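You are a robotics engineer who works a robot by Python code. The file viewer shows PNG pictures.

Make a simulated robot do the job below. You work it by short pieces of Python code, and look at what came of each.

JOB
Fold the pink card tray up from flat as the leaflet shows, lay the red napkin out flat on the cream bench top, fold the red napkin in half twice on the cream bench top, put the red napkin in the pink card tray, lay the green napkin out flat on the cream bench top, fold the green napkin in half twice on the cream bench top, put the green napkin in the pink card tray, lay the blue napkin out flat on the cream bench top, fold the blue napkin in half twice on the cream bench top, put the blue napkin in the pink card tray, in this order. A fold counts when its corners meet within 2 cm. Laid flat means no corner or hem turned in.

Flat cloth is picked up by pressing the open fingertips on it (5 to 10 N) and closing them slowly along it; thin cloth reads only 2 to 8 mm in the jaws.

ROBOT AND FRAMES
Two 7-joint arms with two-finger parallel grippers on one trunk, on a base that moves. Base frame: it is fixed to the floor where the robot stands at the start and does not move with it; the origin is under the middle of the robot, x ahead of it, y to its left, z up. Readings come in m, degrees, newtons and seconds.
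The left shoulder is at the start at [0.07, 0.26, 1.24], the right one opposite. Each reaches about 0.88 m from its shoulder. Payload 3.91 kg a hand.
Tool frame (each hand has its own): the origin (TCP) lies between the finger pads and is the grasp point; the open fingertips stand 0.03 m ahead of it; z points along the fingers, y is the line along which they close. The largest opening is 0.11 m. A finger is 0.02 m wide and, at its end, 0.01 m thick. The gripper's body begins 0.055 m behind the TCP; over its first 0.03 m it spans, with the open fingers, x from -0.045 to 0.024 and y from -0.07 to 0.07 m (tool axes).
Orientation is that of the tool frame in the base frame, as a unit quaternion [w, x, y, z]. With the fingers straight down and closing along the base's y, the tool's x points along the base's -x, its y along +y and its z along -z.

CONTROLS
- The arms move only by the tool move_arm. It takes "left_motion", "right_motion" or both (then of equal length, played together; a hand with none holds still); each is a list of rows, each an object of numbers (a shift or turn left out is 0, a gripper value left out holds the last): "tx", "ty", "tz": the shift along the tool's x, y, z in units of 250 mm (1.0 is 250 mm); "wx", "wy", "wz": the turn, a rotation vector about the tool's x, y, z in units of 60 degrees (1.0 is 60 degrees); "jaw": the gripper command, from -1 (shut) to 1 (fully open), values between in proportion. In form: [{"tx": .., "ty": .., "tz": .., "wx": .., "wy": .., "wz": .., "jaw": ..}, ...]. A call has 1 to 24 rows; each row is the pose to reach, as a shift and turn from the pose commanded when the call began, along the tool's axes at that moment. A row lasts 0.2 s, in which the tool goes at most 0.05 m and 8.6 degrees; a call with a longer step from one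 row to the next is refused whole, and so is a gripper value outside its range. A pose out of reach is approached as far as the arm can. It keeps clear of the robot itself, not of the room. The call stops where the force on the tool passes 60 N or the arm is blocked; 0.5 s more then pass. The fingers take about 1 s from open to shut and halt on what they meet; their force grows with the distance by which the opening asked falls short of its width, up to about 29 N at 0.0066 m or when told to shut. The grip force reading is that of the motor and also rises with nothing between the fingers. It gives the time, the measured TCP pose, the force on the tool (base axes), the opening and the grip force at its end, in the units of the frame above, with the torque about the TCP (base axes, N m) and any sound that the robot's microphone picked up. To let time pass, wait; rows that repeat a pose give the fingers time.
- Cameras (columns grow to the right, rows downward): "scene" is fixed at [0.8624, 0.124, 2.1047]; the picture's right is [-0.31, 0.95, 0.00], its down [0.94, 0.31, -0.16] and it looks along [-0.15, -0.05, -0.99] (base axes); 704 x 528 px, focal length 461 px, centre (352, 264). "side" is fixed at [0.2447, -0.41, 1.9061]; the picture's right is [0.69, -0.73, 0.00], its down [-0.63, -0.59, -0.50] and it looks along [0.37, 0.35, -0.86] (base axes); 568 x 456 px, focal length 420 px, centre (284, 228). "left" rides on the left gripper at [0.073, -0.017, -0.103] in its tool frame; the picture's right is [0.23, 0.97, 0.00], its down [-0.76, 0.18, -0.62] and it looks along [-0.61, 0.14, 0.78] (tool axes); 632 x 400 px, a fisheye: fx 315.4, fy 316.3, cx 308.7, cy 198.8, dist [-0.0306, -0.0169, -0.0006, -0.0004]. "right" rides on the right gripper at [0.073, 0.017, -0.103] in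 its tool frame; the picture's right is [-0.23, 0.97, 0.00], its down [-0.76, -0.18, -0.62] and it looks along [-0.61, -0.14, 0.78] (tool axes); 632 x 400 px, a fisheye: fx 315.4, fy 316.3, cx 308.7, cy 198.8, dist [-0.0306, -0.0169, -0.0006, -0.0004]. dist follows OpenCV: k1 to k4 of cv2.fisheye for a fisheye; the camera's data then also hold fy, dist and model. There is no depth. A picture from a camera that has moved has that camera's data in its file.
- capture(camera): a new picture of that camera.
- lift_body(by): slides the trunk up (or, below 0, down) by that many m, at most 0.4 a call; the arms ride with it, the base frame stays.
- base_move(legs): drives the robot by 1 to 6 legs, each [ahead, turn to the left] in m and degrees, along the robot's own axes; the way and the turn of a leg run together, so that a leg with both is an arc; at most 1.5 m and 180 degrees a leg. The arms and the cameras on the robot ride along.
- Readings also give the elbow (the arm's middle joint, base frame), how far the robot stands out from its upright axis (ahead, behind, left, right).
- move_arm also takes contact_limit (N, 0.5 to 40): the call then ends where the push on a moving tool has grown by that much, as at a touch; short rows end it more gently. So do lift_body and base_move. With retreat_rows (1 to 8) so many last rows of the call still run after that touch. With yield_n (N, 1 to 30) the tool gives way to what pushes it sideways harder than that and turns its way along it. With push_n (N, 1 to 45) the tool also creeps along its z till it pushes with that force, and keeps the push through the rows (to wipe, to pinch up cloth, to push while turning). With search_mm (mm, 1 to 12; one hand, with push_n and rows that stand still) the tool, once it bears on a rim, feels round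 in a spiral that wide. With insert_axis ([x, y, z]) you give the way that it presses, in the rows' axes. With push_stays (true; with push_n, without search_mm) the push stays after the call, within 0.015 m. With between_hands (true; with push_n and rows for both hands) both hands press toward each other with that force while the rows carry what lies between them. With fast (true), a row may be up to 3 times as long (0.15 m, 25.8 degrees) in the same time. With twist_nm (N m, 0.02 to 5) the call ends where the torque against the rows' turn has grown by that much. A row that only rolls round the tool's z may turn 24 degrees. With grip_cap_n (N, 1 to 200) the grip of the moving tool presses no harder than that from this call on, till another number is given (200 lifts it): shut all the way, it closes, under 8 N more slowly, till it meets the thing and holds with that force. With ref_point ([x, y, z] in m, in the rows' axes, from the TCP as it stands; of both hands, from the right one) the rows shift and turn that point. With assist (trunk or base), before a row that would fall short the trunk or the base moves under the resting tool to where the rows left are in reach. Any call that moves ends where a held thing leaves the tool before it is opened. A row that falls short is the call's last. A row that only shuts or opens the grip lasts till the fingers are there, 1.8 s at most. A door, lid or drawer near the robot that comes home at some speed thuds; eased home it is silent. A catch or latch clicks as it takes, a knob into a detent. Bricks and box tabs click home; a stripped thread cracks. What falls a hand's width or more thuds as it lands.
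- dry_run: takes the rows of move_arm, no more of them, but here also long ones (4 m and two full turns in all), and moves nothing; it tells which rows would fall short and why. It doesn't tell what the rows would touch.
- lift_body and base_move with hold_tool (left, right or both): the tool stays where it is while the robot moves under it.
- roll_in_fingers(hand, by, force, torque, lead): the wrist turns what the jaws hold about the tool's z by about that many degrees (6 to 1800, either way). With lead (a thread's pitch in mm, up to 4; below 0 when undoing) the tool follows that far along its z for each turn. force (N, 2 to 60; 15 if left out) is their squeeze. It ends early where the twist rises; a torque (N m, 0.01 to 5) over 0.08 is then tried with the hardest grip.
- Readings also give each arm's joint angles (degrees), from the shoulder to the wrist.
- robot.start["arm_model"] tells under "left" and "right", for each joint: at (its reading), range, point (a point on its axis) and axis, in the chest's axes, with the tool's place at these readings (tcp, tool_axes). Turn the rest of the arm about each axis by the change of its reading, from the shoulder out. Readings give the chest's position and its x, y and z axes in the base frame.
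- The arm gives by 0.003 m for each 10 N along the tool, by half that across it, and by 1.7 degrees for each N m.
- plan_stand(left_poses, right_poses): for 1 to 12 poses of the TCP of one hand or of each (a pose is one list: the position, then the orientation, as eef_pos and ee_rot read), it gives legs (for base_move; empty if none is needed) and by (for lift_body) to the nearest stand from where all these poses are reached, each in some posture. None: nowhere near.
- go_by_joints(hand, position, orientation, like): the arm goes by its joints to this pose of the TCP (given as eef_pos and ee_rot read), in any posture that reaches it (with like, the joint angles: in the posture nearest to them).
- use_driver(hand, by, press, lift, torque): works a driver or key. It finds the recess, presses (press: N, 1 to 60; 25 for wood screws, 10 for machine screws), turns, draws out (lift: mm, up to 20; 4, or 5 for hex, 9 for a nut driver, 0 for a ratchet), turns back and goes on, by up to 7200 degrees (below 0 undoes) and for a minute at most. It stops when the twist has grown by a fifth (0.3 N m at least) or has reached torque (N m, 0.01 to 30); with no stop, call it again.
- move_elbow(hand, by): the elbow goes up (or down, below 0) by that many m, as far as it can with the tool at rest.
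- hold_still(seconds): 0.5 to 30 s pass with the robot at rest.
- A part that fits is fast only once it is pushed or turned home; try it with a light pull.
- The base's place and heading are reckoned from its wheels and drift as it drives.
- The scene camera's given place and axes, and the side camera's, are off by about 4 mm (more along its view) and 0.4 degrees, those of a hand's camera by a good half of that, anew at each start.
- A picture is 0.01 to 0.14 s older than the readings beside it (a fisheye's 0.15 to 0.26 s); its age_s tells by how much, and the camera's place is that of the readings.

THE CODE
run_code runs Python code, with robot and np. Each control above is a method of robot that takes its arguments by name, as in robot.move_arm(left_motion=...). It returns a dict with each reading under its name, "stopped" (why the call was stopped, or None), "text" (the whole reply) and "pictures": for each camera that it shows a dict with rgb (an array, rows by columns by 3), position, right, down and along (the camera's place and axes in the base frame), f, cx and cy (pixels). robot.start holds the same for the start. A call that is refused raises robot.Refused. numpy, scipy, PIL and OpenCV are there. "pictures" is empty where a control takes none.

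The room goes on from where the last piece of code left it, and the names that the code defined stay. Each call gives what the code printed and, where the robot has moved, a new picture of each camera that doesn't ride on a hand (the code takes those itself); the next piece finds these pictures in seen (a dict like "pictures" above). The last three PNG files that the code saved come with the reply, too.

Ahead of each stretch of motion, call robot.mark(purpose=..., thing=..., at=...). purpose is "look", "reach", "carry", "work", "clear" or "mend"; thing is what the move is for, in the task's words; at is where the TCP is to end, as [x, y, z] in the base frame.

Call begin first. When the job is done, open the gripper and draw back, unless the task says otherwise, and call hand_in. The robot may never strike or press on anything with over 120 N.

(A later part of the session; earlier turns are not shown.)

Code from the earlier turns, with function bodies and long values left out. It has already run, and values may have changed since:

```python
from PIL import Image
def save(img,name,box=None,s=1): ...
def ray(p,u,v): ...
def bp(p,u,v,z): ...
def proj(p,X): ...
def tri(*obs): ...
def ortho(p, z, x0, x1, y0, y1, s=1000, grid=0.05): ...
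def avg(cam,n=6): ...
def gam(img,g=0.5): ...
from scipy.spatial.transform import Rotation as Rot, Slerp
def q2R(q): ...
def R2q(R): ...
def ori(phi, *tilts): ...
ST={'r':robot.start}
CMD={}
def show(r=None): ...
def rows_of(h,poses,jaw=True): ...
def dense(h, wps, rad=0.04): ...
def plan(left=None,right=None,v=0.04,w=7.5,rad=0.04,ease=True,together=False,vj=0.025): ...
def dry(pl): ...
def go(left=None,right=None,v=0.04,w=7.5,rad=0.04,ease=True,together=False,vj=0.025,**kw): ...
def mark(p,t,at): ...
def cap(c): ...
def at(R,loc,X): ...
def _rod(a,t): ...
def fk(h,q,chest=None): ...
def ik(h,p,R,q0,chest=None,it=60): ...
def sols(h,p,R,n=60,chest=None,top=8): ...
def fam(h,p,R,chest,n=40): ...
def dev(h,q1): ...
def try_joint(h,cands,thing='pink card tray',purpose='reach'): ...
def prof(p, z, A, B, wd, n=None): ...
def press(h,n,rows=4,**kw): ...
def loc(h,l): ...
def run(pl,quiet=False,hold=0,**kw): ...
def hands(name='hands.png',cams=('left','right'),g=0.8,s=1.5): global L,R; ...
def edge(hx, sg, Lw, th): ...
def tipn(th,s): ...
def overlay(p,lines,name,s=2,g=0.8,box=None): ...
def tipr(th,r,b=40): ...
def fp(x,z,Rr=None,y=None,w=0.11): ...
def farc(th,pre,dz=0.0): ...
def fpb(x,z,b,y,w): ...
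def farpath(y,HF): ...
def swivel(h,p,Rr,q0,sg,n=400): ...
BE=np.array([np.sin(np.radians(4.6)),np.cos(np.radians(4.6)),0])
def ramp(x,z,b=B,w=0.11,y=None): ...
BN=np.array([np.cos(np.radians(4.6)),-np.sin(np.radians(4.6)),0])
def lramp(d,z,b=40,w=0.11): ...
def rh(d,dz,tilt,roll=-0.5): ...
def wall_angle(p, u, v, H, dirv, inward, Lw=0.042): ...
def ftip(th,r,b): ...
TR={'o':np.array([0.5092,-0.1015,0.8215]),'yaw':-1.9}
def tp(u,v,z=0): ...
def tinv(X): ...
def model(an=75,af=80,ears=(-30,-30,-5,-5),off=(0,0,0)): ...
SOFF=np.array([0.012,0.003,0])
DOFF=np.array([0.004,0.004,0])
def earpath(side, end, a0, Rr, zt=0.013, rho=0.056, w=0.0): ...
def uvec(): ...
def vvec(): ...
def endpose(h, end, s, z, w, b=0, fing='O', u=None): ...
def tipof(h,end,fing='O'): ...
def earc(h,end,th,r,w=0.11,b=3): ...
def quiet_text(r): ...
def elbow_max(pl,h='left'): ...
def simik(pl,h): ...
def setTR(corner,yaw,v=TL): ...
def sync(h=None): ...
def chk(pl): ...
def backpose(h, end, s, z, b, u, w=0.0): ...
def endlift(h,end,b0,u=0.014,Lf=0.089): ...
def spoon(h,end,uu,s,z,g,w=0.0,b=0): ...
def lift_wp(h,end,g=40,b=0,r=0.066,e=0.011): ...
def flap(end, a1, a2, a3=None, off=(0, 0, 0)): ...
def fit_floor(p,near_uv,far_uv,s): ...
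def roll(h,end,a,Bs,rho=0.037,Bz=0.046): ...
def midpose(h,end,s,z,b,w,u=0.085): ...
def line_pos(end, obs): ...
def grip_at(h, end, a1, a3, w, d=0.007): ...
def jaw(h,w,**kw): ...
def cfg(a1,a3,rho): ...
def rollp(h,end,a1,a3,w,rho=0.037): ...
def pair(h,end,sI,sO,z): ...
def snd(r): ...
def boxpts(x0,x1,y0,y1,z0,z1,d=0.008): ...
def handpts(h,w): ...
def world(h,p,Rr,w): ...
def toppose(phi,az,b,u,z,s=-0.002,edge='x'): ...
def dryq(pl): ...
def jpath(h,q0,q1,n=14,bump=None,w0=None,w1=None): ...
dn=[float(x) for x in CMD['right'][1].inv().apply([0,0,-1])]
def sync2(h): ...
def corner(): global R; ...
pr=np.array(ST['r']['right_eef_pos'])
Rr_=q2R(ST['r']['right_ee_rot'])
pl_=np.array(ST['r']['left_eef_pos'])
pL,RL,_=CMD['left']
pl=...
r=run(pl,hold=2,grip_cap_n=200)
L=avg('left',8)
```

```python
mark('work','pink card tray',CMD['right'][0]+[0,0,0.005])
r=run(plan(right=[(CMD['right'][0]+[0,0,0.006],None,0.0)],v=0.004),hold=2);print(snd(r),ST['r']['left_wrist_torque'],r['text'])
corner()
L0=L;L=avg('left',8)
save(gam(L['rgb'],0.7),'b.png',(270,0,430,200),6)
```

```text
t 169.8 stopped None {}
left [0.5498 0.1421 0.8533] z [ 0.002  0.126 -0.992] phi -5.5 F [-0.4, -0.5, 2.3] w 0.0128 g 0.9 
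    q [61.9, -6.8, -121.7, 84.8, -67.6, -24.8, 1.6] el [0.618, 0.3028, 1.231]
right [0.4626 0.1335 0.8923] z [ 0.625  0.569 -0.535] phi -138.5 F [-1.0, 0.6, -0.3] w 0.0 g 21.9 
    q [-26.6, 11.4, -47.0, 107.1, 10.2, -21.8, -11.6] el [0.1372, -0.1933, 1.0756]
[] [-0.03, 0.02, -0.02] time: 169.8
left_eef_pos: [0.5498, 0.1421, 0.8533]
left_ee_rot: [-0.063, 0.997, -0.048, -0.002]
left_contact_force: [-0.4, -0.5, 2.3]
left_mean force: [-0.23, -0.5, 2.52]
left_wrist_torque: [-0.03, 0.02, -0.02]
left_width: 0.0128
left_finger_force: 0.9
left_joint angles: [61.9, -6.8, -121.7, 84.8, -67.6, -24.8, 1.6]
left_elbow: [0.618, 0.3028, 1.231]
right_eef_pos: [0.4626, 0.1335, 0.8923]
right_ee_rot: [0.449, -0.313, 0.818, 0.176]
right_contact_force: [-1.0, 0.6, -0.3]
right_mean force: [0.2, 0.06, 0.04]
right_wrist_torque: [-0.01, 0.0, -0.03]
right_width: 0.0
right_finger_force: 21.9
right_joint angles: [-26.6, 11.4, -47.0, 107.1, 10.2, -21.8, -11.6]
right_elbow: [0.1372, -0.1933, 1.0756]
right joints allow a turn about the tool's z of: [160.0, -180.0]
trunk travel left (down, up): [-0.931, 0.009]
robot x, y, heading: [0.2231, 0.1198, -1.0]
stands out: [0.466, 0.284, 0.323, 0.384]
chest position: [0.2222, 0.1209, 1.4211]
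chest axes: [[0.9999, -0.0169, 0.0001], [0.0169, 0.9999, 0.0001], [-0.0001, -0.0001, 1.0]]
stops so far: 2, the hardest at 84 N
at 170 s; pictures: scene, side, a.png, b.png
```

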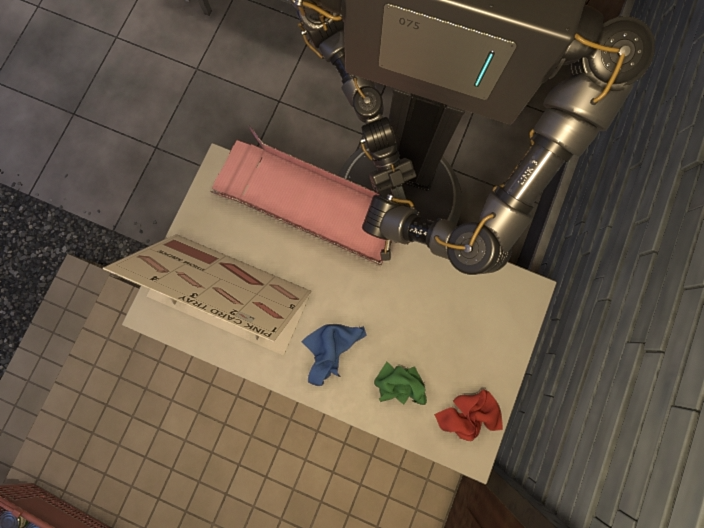

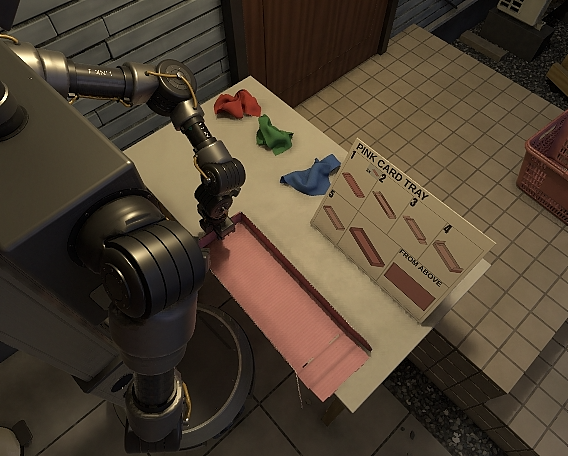

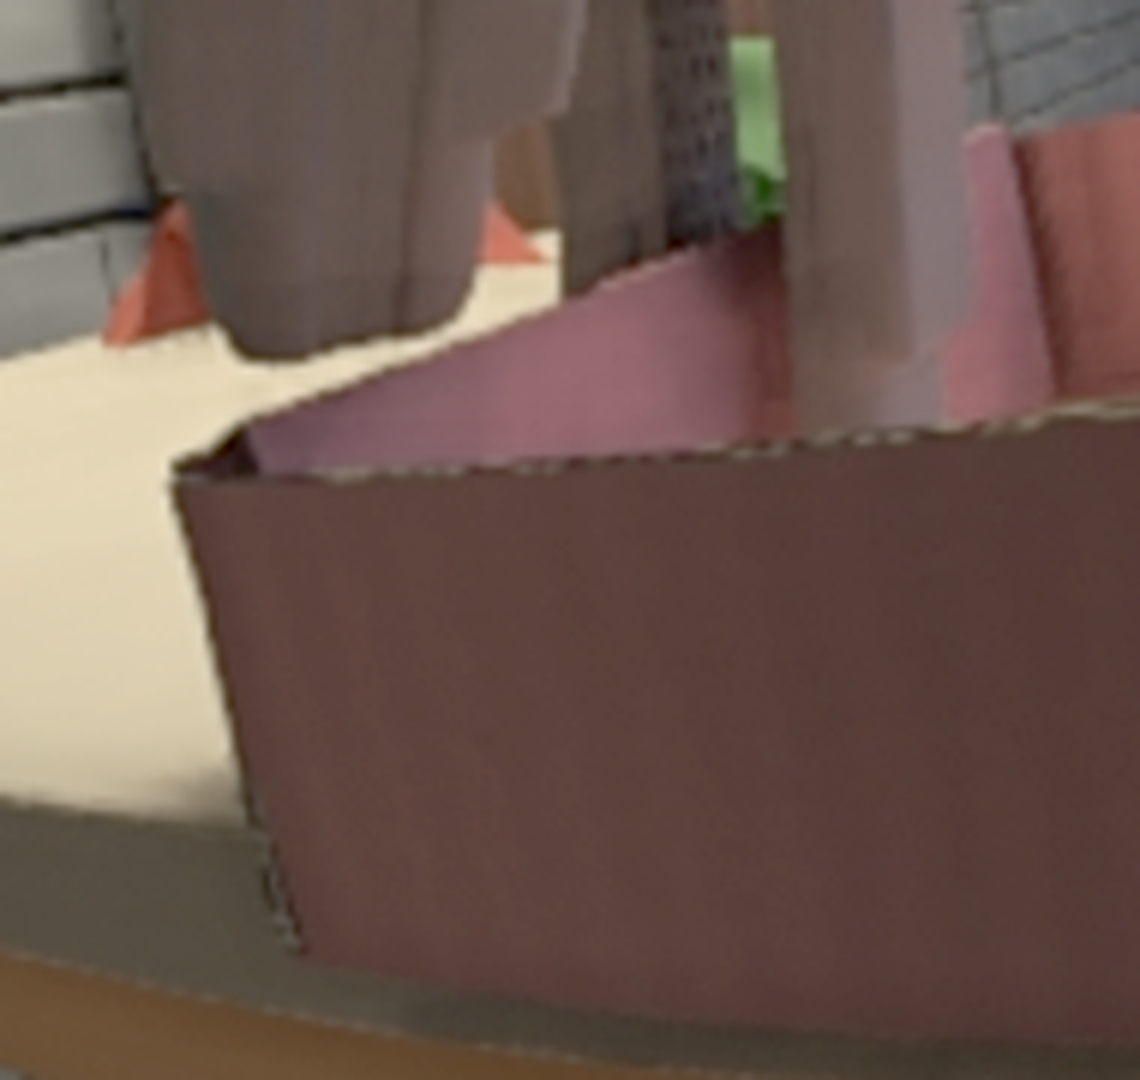

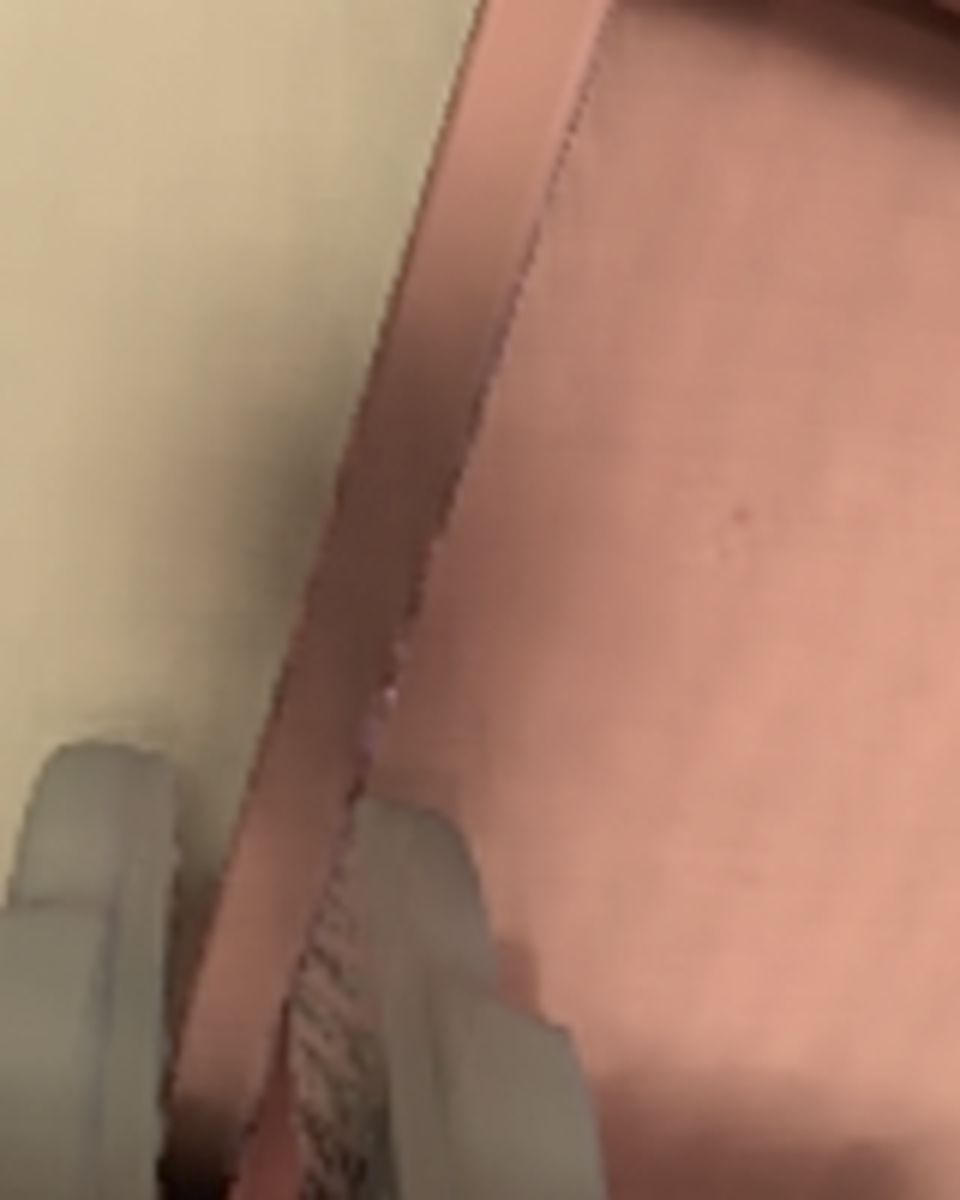

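```python
mark('work','pink card tray',CMD['right'][0]+[0,0,-0.005])
pL,RL,_=CMD['left']
r=run(plan(left=[(pL-0.0015*vvec(),None,0.0163)],right=[(CMD['right'][0]+[0,0,-0.002],None,0.0)],v=0.003,vj=0.003),quiet=True)
r=press('right',20,rows=5,insert_axis=dn,push_stays=True);print(snd(r));show();print(tipof('left',1,'O'),tipof('left',1,'I'))
corner();Image.open('a.png').save('b.png')
pL,RL,_=CMD['left']
rows=[(pL+vvec()*0.0038*min(1,(i+1)/11),RL,0.0163-(i+1)*0.001) for i in range(14)]
r=run({'left':rows});print(snd(r),ST['r']['left_wrist_torque'],tipof('left',1,'O'),tipof('left',1,'I'))
corner()
```

```text
>> stops so far: 2, the hardest at 84 N
[]
t 171.9 stopped None {}
left [0.5498 0.1381 0.8534] z [ 0.006  0.126 -0.992] phi -5.5 F [0.4, 0.0, 2.5] w 0.0157 g 0.2 
    q [61.8, -7.0, -121.7, 84.6, -67.5, -24.8, 1.4] el [0.6201, 0.3034, 1.2315]
right [0.4616 0.1338 0.8888] z [ 0.634  0.574 -0.519] phi -138.7 F [-2.6, -3.6, 21.1] w 0.0 g 22.2 
    q [-26.4, 11.5, -46.9, 105.5, 9.8, -19.1, -10.9] el [0.1397, -0.1901, 1.0771]
[0.0871 0.0055 0.0031] [ 0.087  -0.0101  0.0012]
t 176.0 stopped None {}
left [0.5494 0.1442 0.8539] z [ 0.013  0.103 -0.995] phi -5.5 F [2.1, -2.4, 2.6] w 0.0087 g 22.0 
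    q [62.0, -5.6, -121.7, 86.5, -66.3, -26.2, 1.3] el [0.6176, 0.3116, 1.2291]
right [0.4617 0.1329 0.8879] z [ 0.634  0.574 -0.519] phi -138.7 F [-1.1, -3.1, 20.2] w 0.0 g 22.4 
    q [-26.4, 11.4, -46.9, 105.3, 9.8, -18.8, -10.9] el [0.1407, -0.1893, 1.0751]
[] [-0.83, -0.01, -0.1] [0.0864 0.0074 0.003 ] [ 0.0863 -0.0013  0.0021]
at 176 s; pictures: scene, side, b.png, a.png
```

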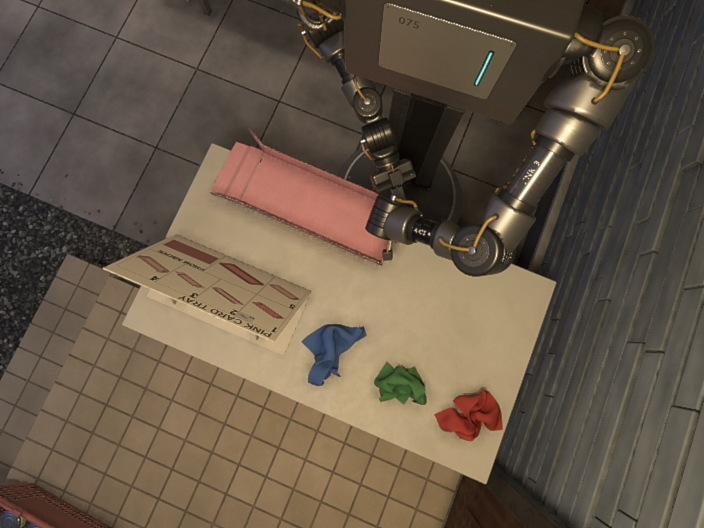

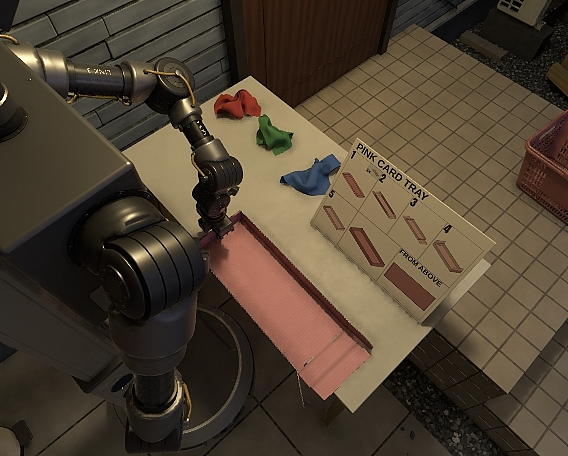

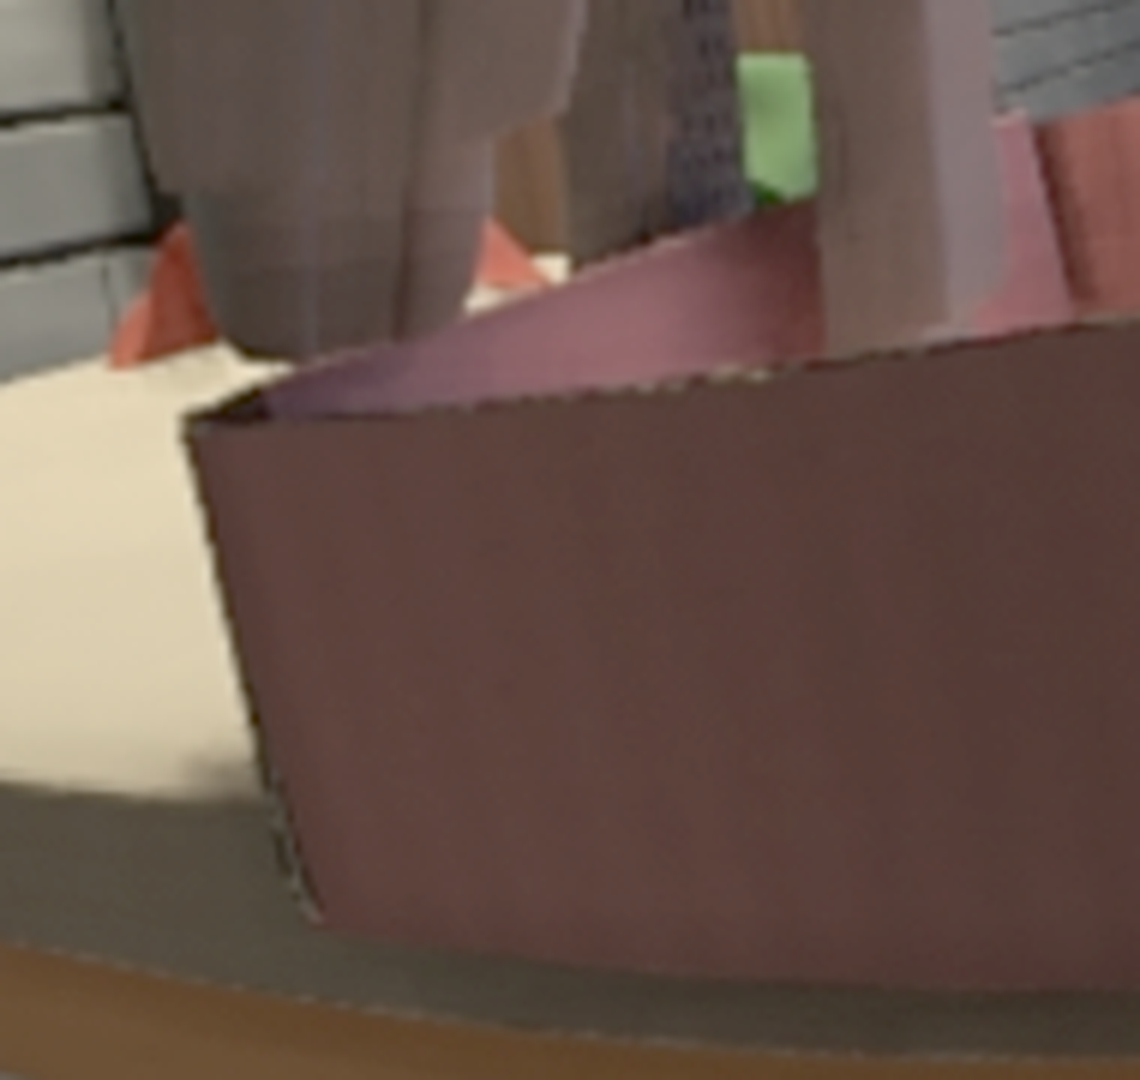

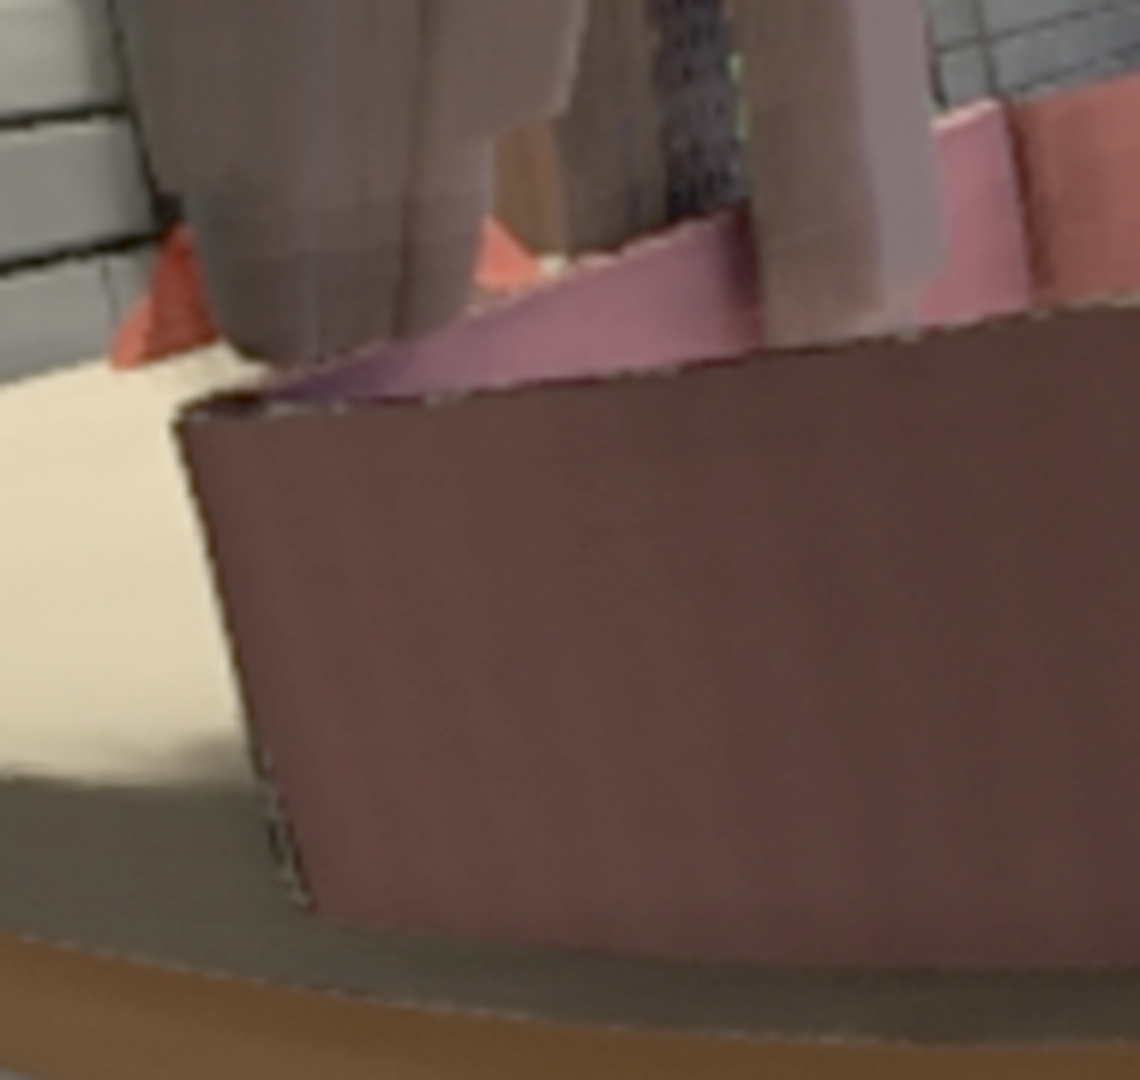

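```python
print(r['text']);print([k for k in r.keys()])
L=avg('left',8)
save(gam(L['rgb'],0.7),'b.png',(270,0,430,200),6)
```

```text
time: 176.0
left_eef_pos: [0.5494, 0.1442, 0.8539]
left_ee_rot: [-0.052, 0.997, -0.048, 0.004]
left_contact_force: [2.1, -2.4, 2.6]
left_mean force: [1.57, -2.57, 2.12]
left_wrist_torque: [-0.83, -0.01, -0.1]
left_width: 0.0087
left_finger_force: 22.0
left_joint angles: [62.0, -5.6, -121.7, 86.5, -66.3, -26.2, 1.3]
left_elbow: [0.6176, 0.3116, 1.2291]
right_eef_pos: [0.4617, 0.1329, 0.8879]
right_ee_rot: [0.457, -0.31, 0.814, 0.178]
right_contact_force: [-1.1, -3.1, 20.2]
right_mean force: [-1.77, -3.47, 20.5]
right_still pressing with: 20
right_wrist_torque: [0.23, -0.24, -0.04]
right_width: 0.0
right_finger_force: 22.4
right_joint angles: [-26.4, 11.4, -46.9, 105.3, 9.8, -18.8, -10.9]
right_elbow: [0.1407, -0.1893, 1.0751]
left joints allow a turn about the tool's z of: [180.0, -180.0]
trunk travel left (down, up): [-0.931, 0.009]
robot x, y, heading: [0.2231, 0.1197, -1.0]
stands out: [0.466, 0.284, 0.323, 0.384]
chest position: [0.2222, 0.1198, 1.4207]
chest axes: [[0.9999, -0.0169, 0.001], [0.0169, 0.9999, 0.0008], [-0.001, -0.0008, 1.0]]
stops so far: 2, the hardest at 84 N
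['stopped', 'text', 'time', 'left_eef_pos', 'left_ee_rot', 'left_contact_force', 'left_mean force', 'left_wrist_torque', 'left_width', 'left_finger_force', 'left_joint angles', 'left_elbow', 'right_eef_pos', 'right_ee_rot', 'right_contact_force', 'right_mean force', 'right_still pressing with', 'right_wrist_torque', 'right_width', 'right_finger_force', 'right_joint angles', 'right_elbow', "left joints allow a turn about the tool's z of", 'trunk travel left (down, up)', 'robot x, y, heading', 'stands out', 'chest position', 'chest axes', 'stops so far', 'pictures']
at 176 s; pictures: b.png
```

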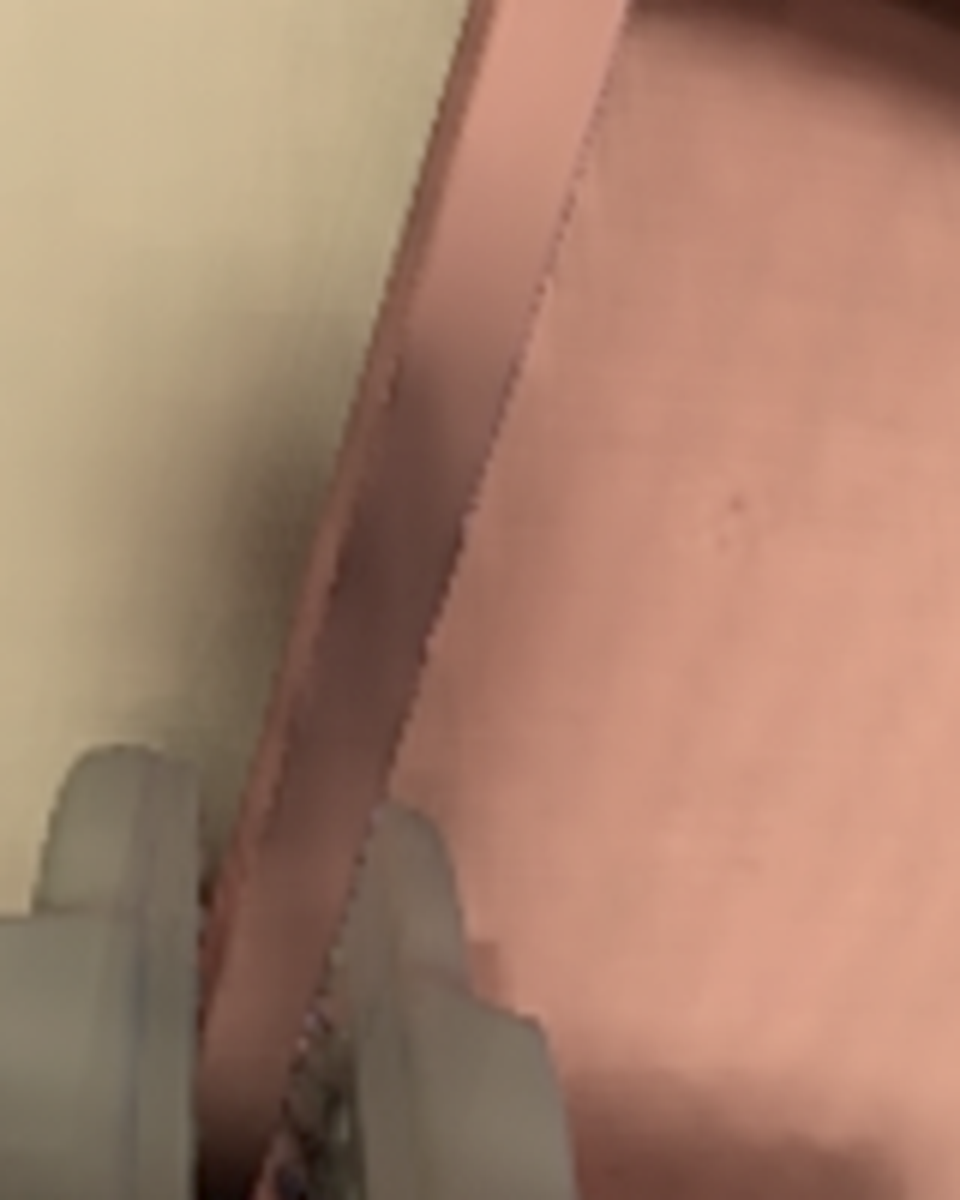

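```python
mark('work','pink card tray',ST['r']['right_eef_pos'])
CMD['left'][2]=0.0023
r=run({'left':[(CMD['left'][0]+[0,0,-0.001*i],CMD['left'][1],0.0) for i in (1,2,3,3)]},grip_cap_n=6);print(snd(r),ST['r']['left_wrist_torque'],tipof('left',1,'O'),tipof('left',1,'I'))
r=press('right',32,rows=5,insert_axis=dn);print(snd(r));show()
corner()
L=avg('left',8)
save(gam(L['rgb'],0.7),'b.png',(270,0,430,200),6)
```

```text
>> heard: click, click
t 176.9 stopped None {'heard': 'click, click'}
left [0.5504 0.1428 0.8534] z [ 0.001  0.112 -0.994] phi -5.5 F [0.8, -0.1, 7.7] w 0.0094 g 7.7 
    q [61.9, -5.7, -121.6, 85.7, -66.5, -25.4, 0.8] el [0.6175, 0.31, 1.2302]
right [0.4619 0.1348 0.8879] z [ 0.638  0.573 -0.515] phi -139.0 F [1.1, -2.8, 20.6] w 0.0 g 22.5 
    q [-26.4, 11.4, -46.9, 105.2, 9.8, -18.7, -10.9] el [0.1397, -0.1945, 1.0751]
['heard: click, click'] [-0.32, 0.19, 0.05] [0.0871 0.0067 0.0026] [ 0.0871 -0.0027  0.0016]
  >> stops so far: 2, the hardest at 84 N
[]
t 178.1 stopped None {}
left [0.5502 0.143  0.8533] z [ 0.005  0.112 -0.994] phi -5.5 F [0.9, -1.4, 8.6] w 0.0095 g 7.4 
    q [61.9, -5.7, -121.7, 85.7, -66.5, -25.6, 0.9] el [0.6161, 0.3105, 1.23]
right [0.4613 0.1344 0.887 ] z [ 0.643  0.579 -0.502] phi -139.0 F [0.3, -3.8, 31.5] w 0.0 g 22.1 
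    q [-26.3, 11.5, -46.9, 104.7, 9.5, -17.4, -10.5] el [0.1418, -0.192, 1.0749]
at 178 s; pictures: scene, side, a.png, b.png
```

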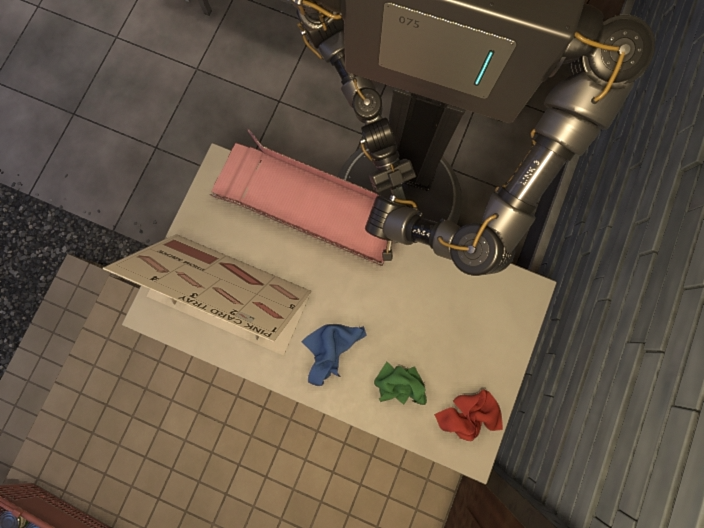

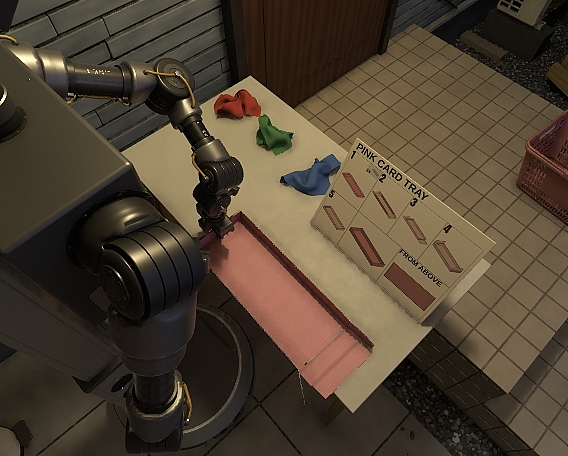

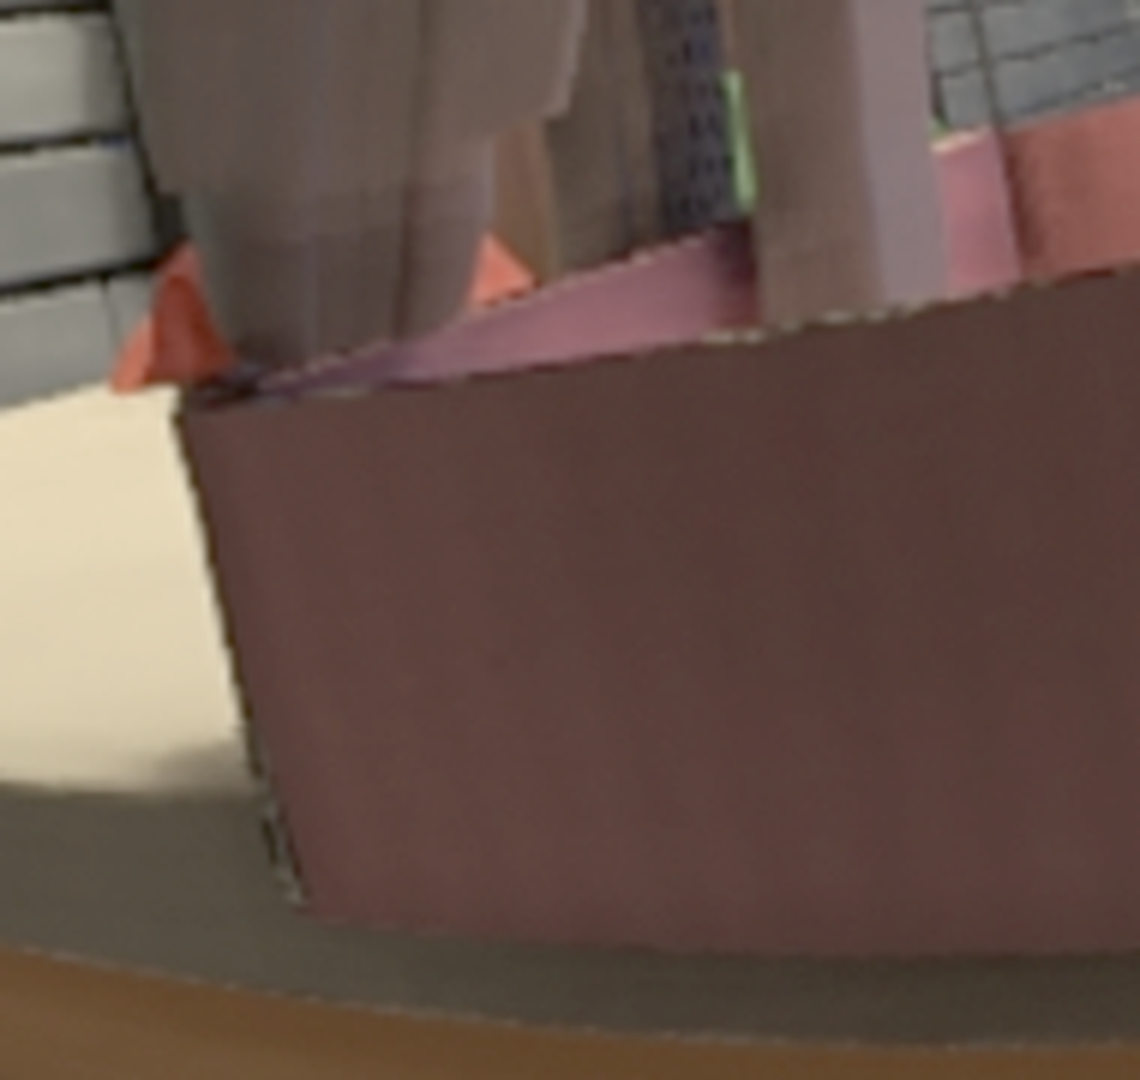

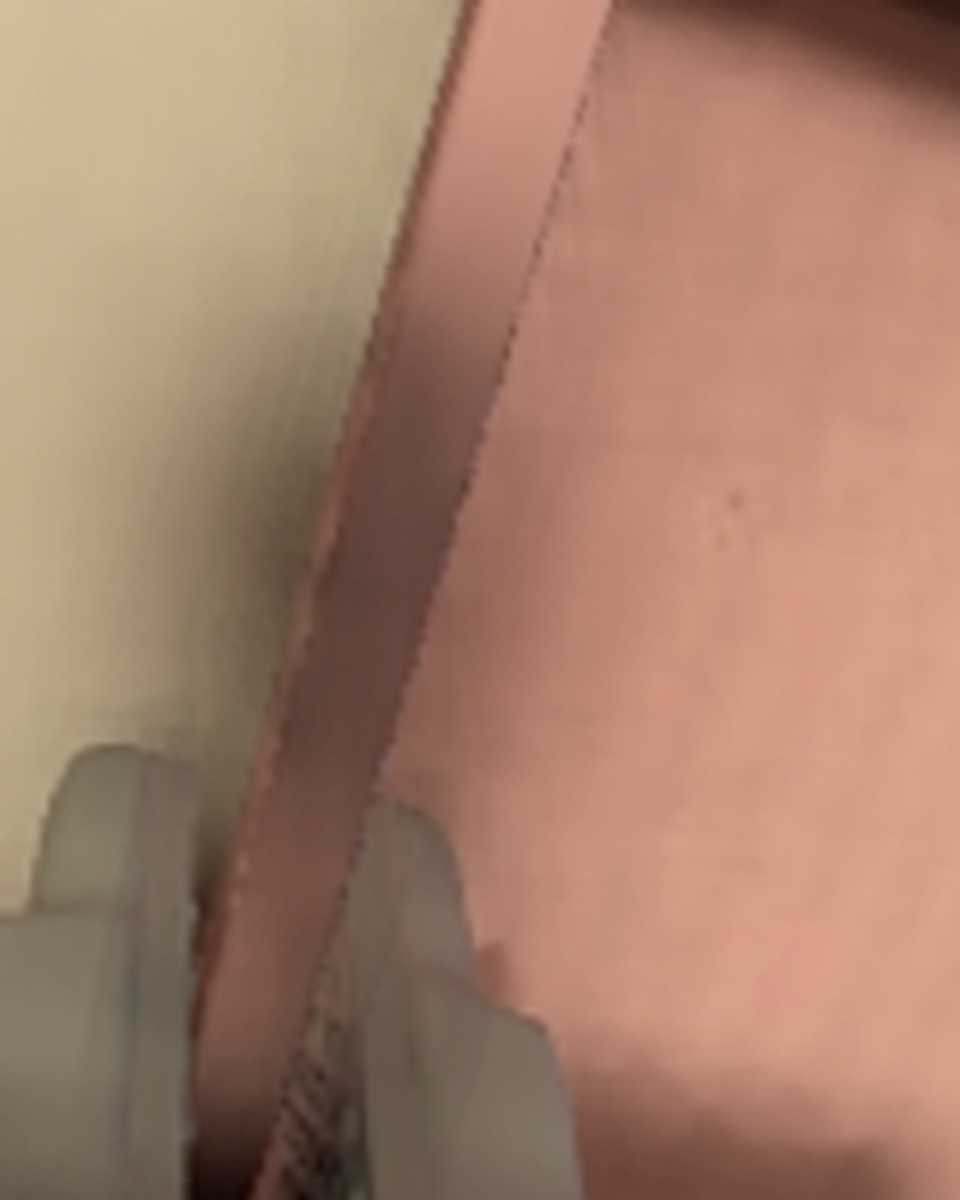

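```python
S=avg('scene',6);D=avg('side',6)
print(SOFF,DOFF,TR,BE,BN)
```

```text
[0.012 0.003 0.   ] [0.004 0.004 0.   ] {'o': array([ 0.4235, -0.2922,  0.8215]), 'yaw': -5.15} [0.0802 0.9968 0.    ] [ 0.9968 -0.0802  0.    ]
at 178 s; pictures: none, as the robot has not moved
```

```python
def rightend(an=85,af=85,e=(-38,-5),a=(0,0,0),name='a.png'):
    m=lambda off:[l for l in model(an,af,(e[0],90,e[1],90),off)]+flap(-1,*a,off=off)
    i1=overlay(S,m(SOFF),None,7,0.7,(200,120,330,250));i2=overlay(D,m(DOFF),None,7,0.7,(260,285,390,415))
    im=Image.new('RGB',(i1.width+i2.width,i1.height));im.paste(i1,(0,0));im.paste(i2,(i1.width,0));im.save(name)
rightend()
```

```text
at 178 s; pictures: a.png
```

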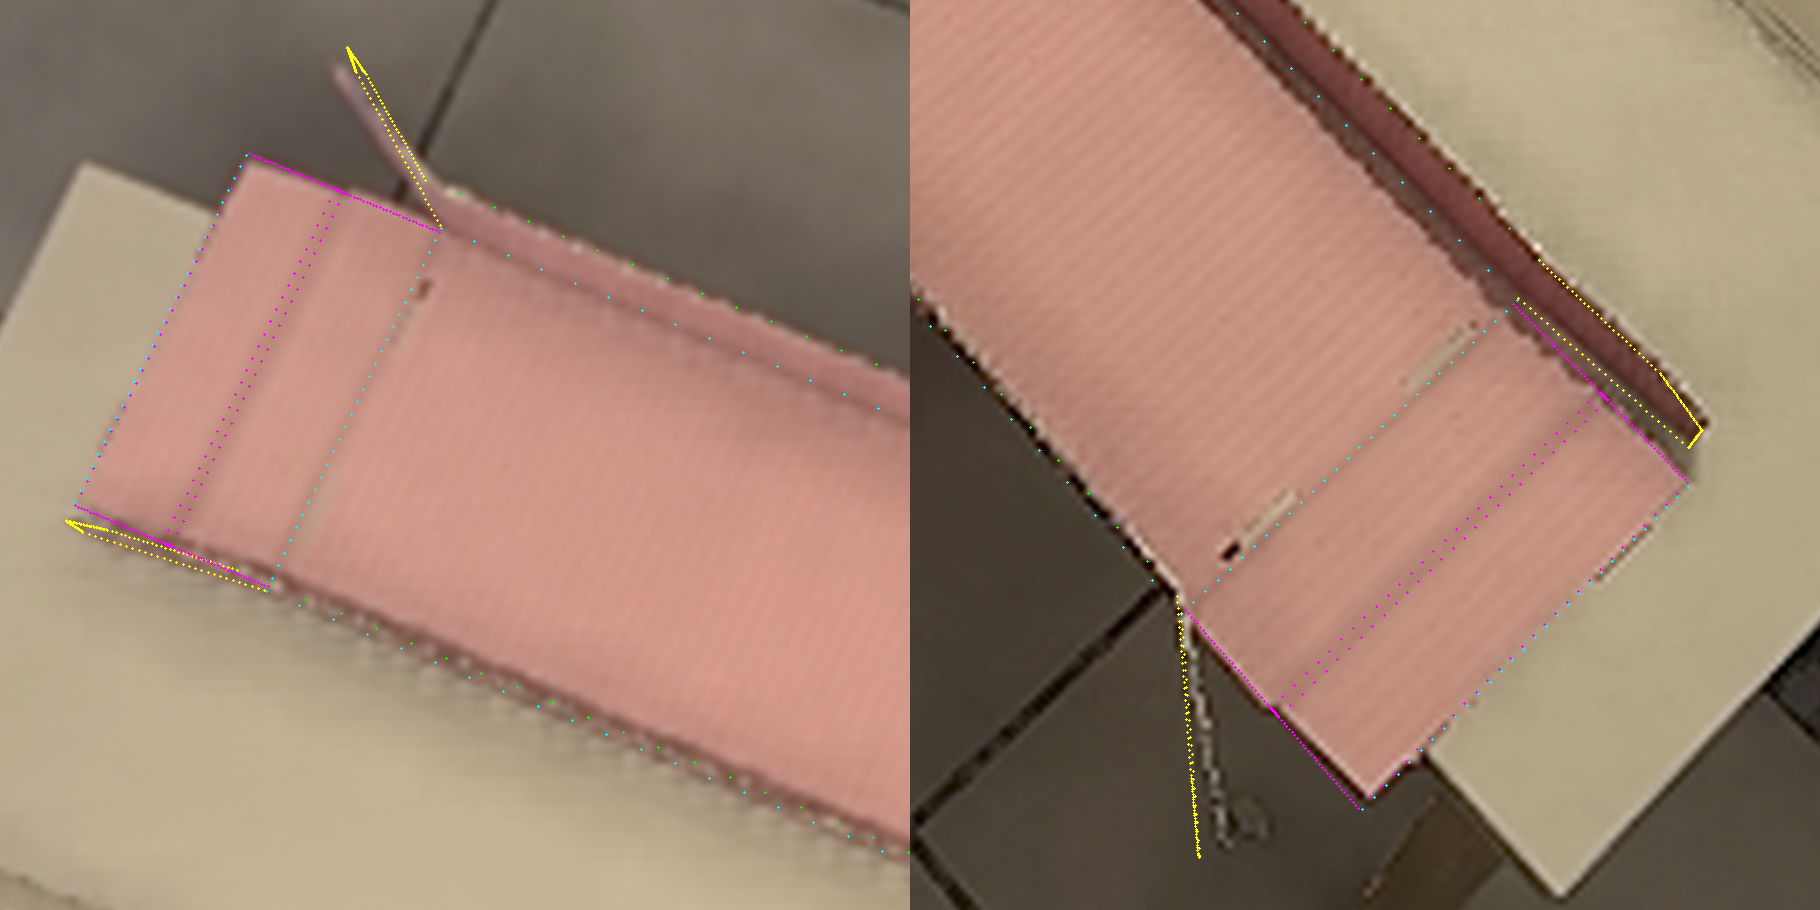

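```python
print(fk('left',np.array(ST['r']['left_joint angles']))[2].round(3));print(fk('right',np.array(ST['r']['right_joint angles']))[2].round(3))
TR0=dict(TR); TR0['o']=TR['o'].copy()
def rseq():
    Rr=ori(TR['yaw']+180); sq=[]
    for side,a0 in (('near',-50),('far',-25)):
        a,b,c=earpath(side,-1,a0,Rr); sq+=a+[b[2],b[-1],c[-1]]
    sq+=[backpose('right',-1,0.105,0.03,30,0.01),backpose('right',-1,0.082,-0.014,30,0.01)]
    e=endlift('right',-1,30,0.01); sq+=[e[2],e[4],e[5]]
    sq+=[grip_at('right',-1,60,60,0.03),grip_at('right',-1,10,112,0.0),rollp('right',-1,58,112,0.03),pair('right',-1,-0.009,0.006,0.019)]
    return sq
def simseq(h,sq,q=None,p0=None,verbose=True):
    q=np.array(ST['r'][h+'_joint angles']) if q is None else q.copy()
    pp,Rm,_,_=fk(h,q);pv=(pp,Rot.from_matrix(Rm));out=[]
    for p,Rr,w in sq:
        sl=Slerp([0,1],Rot.concatenate([pv[1],Rr]));okk=True
        n=int(max(np.linalg.norm(p-pv[0])/0.03,np.degrees((pv[1].inv()*Rr).magnitude())/5))+1
        for t in np.linspace(0,1,n+1)[1:]:
            q,ok=ik(h,pv[0]*(1-t)+p*t,sl(t),q);okk&=ok
        pv=(p,Rr);out.append((okk,q.copy(),fk(h,q)[2][3]))
        if verbose: print('  ',okk,p.round(2),q.round(0),out[-1][2].round(2))
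    return out
sync2('right')
for dv in (0,0.2):
    TR['o']=TR0['o']+BE*dv; print('shift',dv)
    simseq('right',rseq())
TR['o']=TR0['o'].copy()
```

```text
[[0.293 0.306 1.421]
 [0.294 0.378 1.421]
 [0.394 0.366 1.368]
 [0.616 0.309 1.231]
 [0.581 0.111 1.111]
 [0.548 0.123 1.042]
 [0.549 0.129 0.987]]
[[ 0.287 -0.07   1.421]
 [ 0.286 -0.142  1.421]
 [ 0.236 -0.164  1.321]
 [ 0.138 -0.192  1.075]
 [ 0.281 -0.023  1.   ]
 [ 0.34   0.025  0.982]
 [ 0.375  0.057  0.955]]
shift 0
   True [ 0.37 -0.32  0.91] [-23.  74. -33. 123. -45. -41. 111.] [ 0.26 -0.5   1.3 ]
   True [ 0.37 -0.32  0.86] [-23.  68. -34. 116. -41. -41. 103.] [ 0.24 -0.49  1.27]
   True [ 0.43 -0.35  0.86] [-14.  67. -33. 110. -50. -36. 105.] [ 0.27 -0.48  1.26]
   True [ 0.46 -0.24  0.86] [  0.  52. -39. 114. -72. -49. 124.] [ 0.31 -0.43  1.17]
   True [ 0.47 -0.27  0.92] [  5.  58. -37. 121. -83. -42. 135.] [ 0.33 -0.45  1.21]
   True [ 0.62 -0.36  0.91] [ 23.  53. -34.  86. -81. -33. 106.] [ 0.4  -0.44  1.21]
   True [ 0.62 -0.36  0.86] [ 21.  51. -36.  79. -73. -34.  97.] [ 0.4  -0.42  1.19]
   True [ 0.56 -0.35  0.86] [ 12.  55. -34.  91. -71. -35. 103.] [ 0.35 -0.44  1.2 ]
   True [ 0.57 -0.25  0.86] [ 17.  45. -38.  97. -80. -44. 119.] [ 0.38 -0.4   1.16]
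   True [ 0.55 -0.28  0.92] [ 21.  55. -44. 109. -84. -37. 131.] [ 0.38 -0.44  1.21]
   True [ 0.42 -0.42  0.87] [-15.  74. -35.  82. -41.  21.  85.] [ 0.27 -0.5   1.3 ]
   True [ 0.42 -0.4   0.83] [-10.  67. -38.  77. -43.  17.  81.] [ 0.28 -0.48  1.25]
   True [ 0.42 -0.39  0.87] [-16.  73. -35.  87. -40.  16.  87.] [ 0.27 -0.5   1.29]
   True [ 0.45 -0.36  0.91] [-14.  77. -33. 108. -43. -11. 103.] [ 0.28 -0.51  1.32]
   True [ 0.47 -0.34  0.92] [ -5.  72. -33. 114. -58. -26. 113.] [ 0.29 -0.5   1.29]
   True [ 0.5  -0.34  0.89] [ -3.  68. -32.  91. -54.   7.  94.] [ 0.3  -0.49  1.26]
   True [ 0.51 -0.33  0.87] [ 28.  53. -70. 102. -84. -54. 143.] [ 0.41 -0.43  1.2 ]
   True [ 0.51 -0.33  0.92] [ 24.  71. -61. 113. -63. -30. 124.] [ 0.36 -0.49  1.29]
   True [ 0.51 -0.3   0.87] [ 22.  62. -63. 107. -59. -35. 121.] [ 0.37 -0.46  1.24]
shift 0.2
   False [ 0.39 -0.12  0.91] [  67.  -23.  147.  133.   32.  -59. -167.] [ 0.6  -0.01  1.26]
   False [ 0.39 -0.12  0.86] [  63.  -23.  147.  125.   23.  -57. -157.] [ 0.59 -0.01  1.24]
   False [ 0.44 -0.15  0.86] [  68.  -23.  147.  121.   31.  -48. -165.] [ 0.61 -0.01  1.26]
   False [ 0.47 -0.04  0.86] [  74.  -23.  147.  124.   13.  -43. -140.] [ 0.62 -0.02  1.3 ]
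   False [ 0.49 -0.07  0.92] [  82.  -23.  147.  129.   24.  -42. -152.] [ 0.64 -0.02  1.35]
   False [ 0.63 -0.16  0.91] [  85.  -21.  146.  103.   33.  -15. -162.] [ 0.64 -0.03  1.37]
   True [ 0.63 -0.16  0.86] [  80.  -20.  147.   96.   31.  -15. -159.] [ 0.64 -0.04  1.33]
   True [ 0.58 -0.15  0.86] [  78.  -23.  147.  105.   30.  -24. -160.] [ 0.63 -0.02  1.32]
   False [ 0.59 -0.05  0.86] [  81.  -23.  147.  106.   22.  -21. -147.] [ 0.63 -0.02  1.34]
   False [ 0.57 -0.08  0.92] [  87.  -23.  147.  118.   27.  -26. -153.] [ 0.64 -0.02  1.38]
   False [ 0.44 -0.22  0.87] [  55.    6.  134.  106.   84.  -32. -172.] [ 0.58 -0.21  1.19]
   False [ 0.44 -0.2   0.83] [  46.   -2.  125.   95.   84.  -43. -172.] [ 0.55 -0.16  1.15]
   False [ 0.44 -0.19  0.87] [  55.    1.  134.  107.   84.  -35. -172.] [ 0.58 -0.18  1.19]
   False [ 0.46 -0.16  0.91] [  60.  -18.  125.  123.   84.  -43. -172.] [ 0.6  -0.05  1.22]
   False [ 0.48 -0.14  0.92] [  74.  -23.  140.  126.   55.  -43. -172.] [ 0.62 -0.02  1.3 ]
   False [ 0.52 -0.14  0.89] [  64.  -10.  129.  107.   84.  -33. -172.] [ 0.62 -0.1   1.24]
   False [ 0.52 -0.13  0.87] [  75.  -23.  147.  115.   -2.  -19. -133.] [ 0.62 -0.02  1.31]
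   False [ 0.52 -0.13  0.92] [  83.  -23.  147.  123.   34.  -35. -166.] [ 0.64 -0.02  1.35]
   False [ 0.52 -0.1   0.87] [  77.  -23.  147.  115.   25.  -33. -154.] [ 0.63 -0.02  1.32]
at 178 s; pictures: none, as the robot has not moved
```

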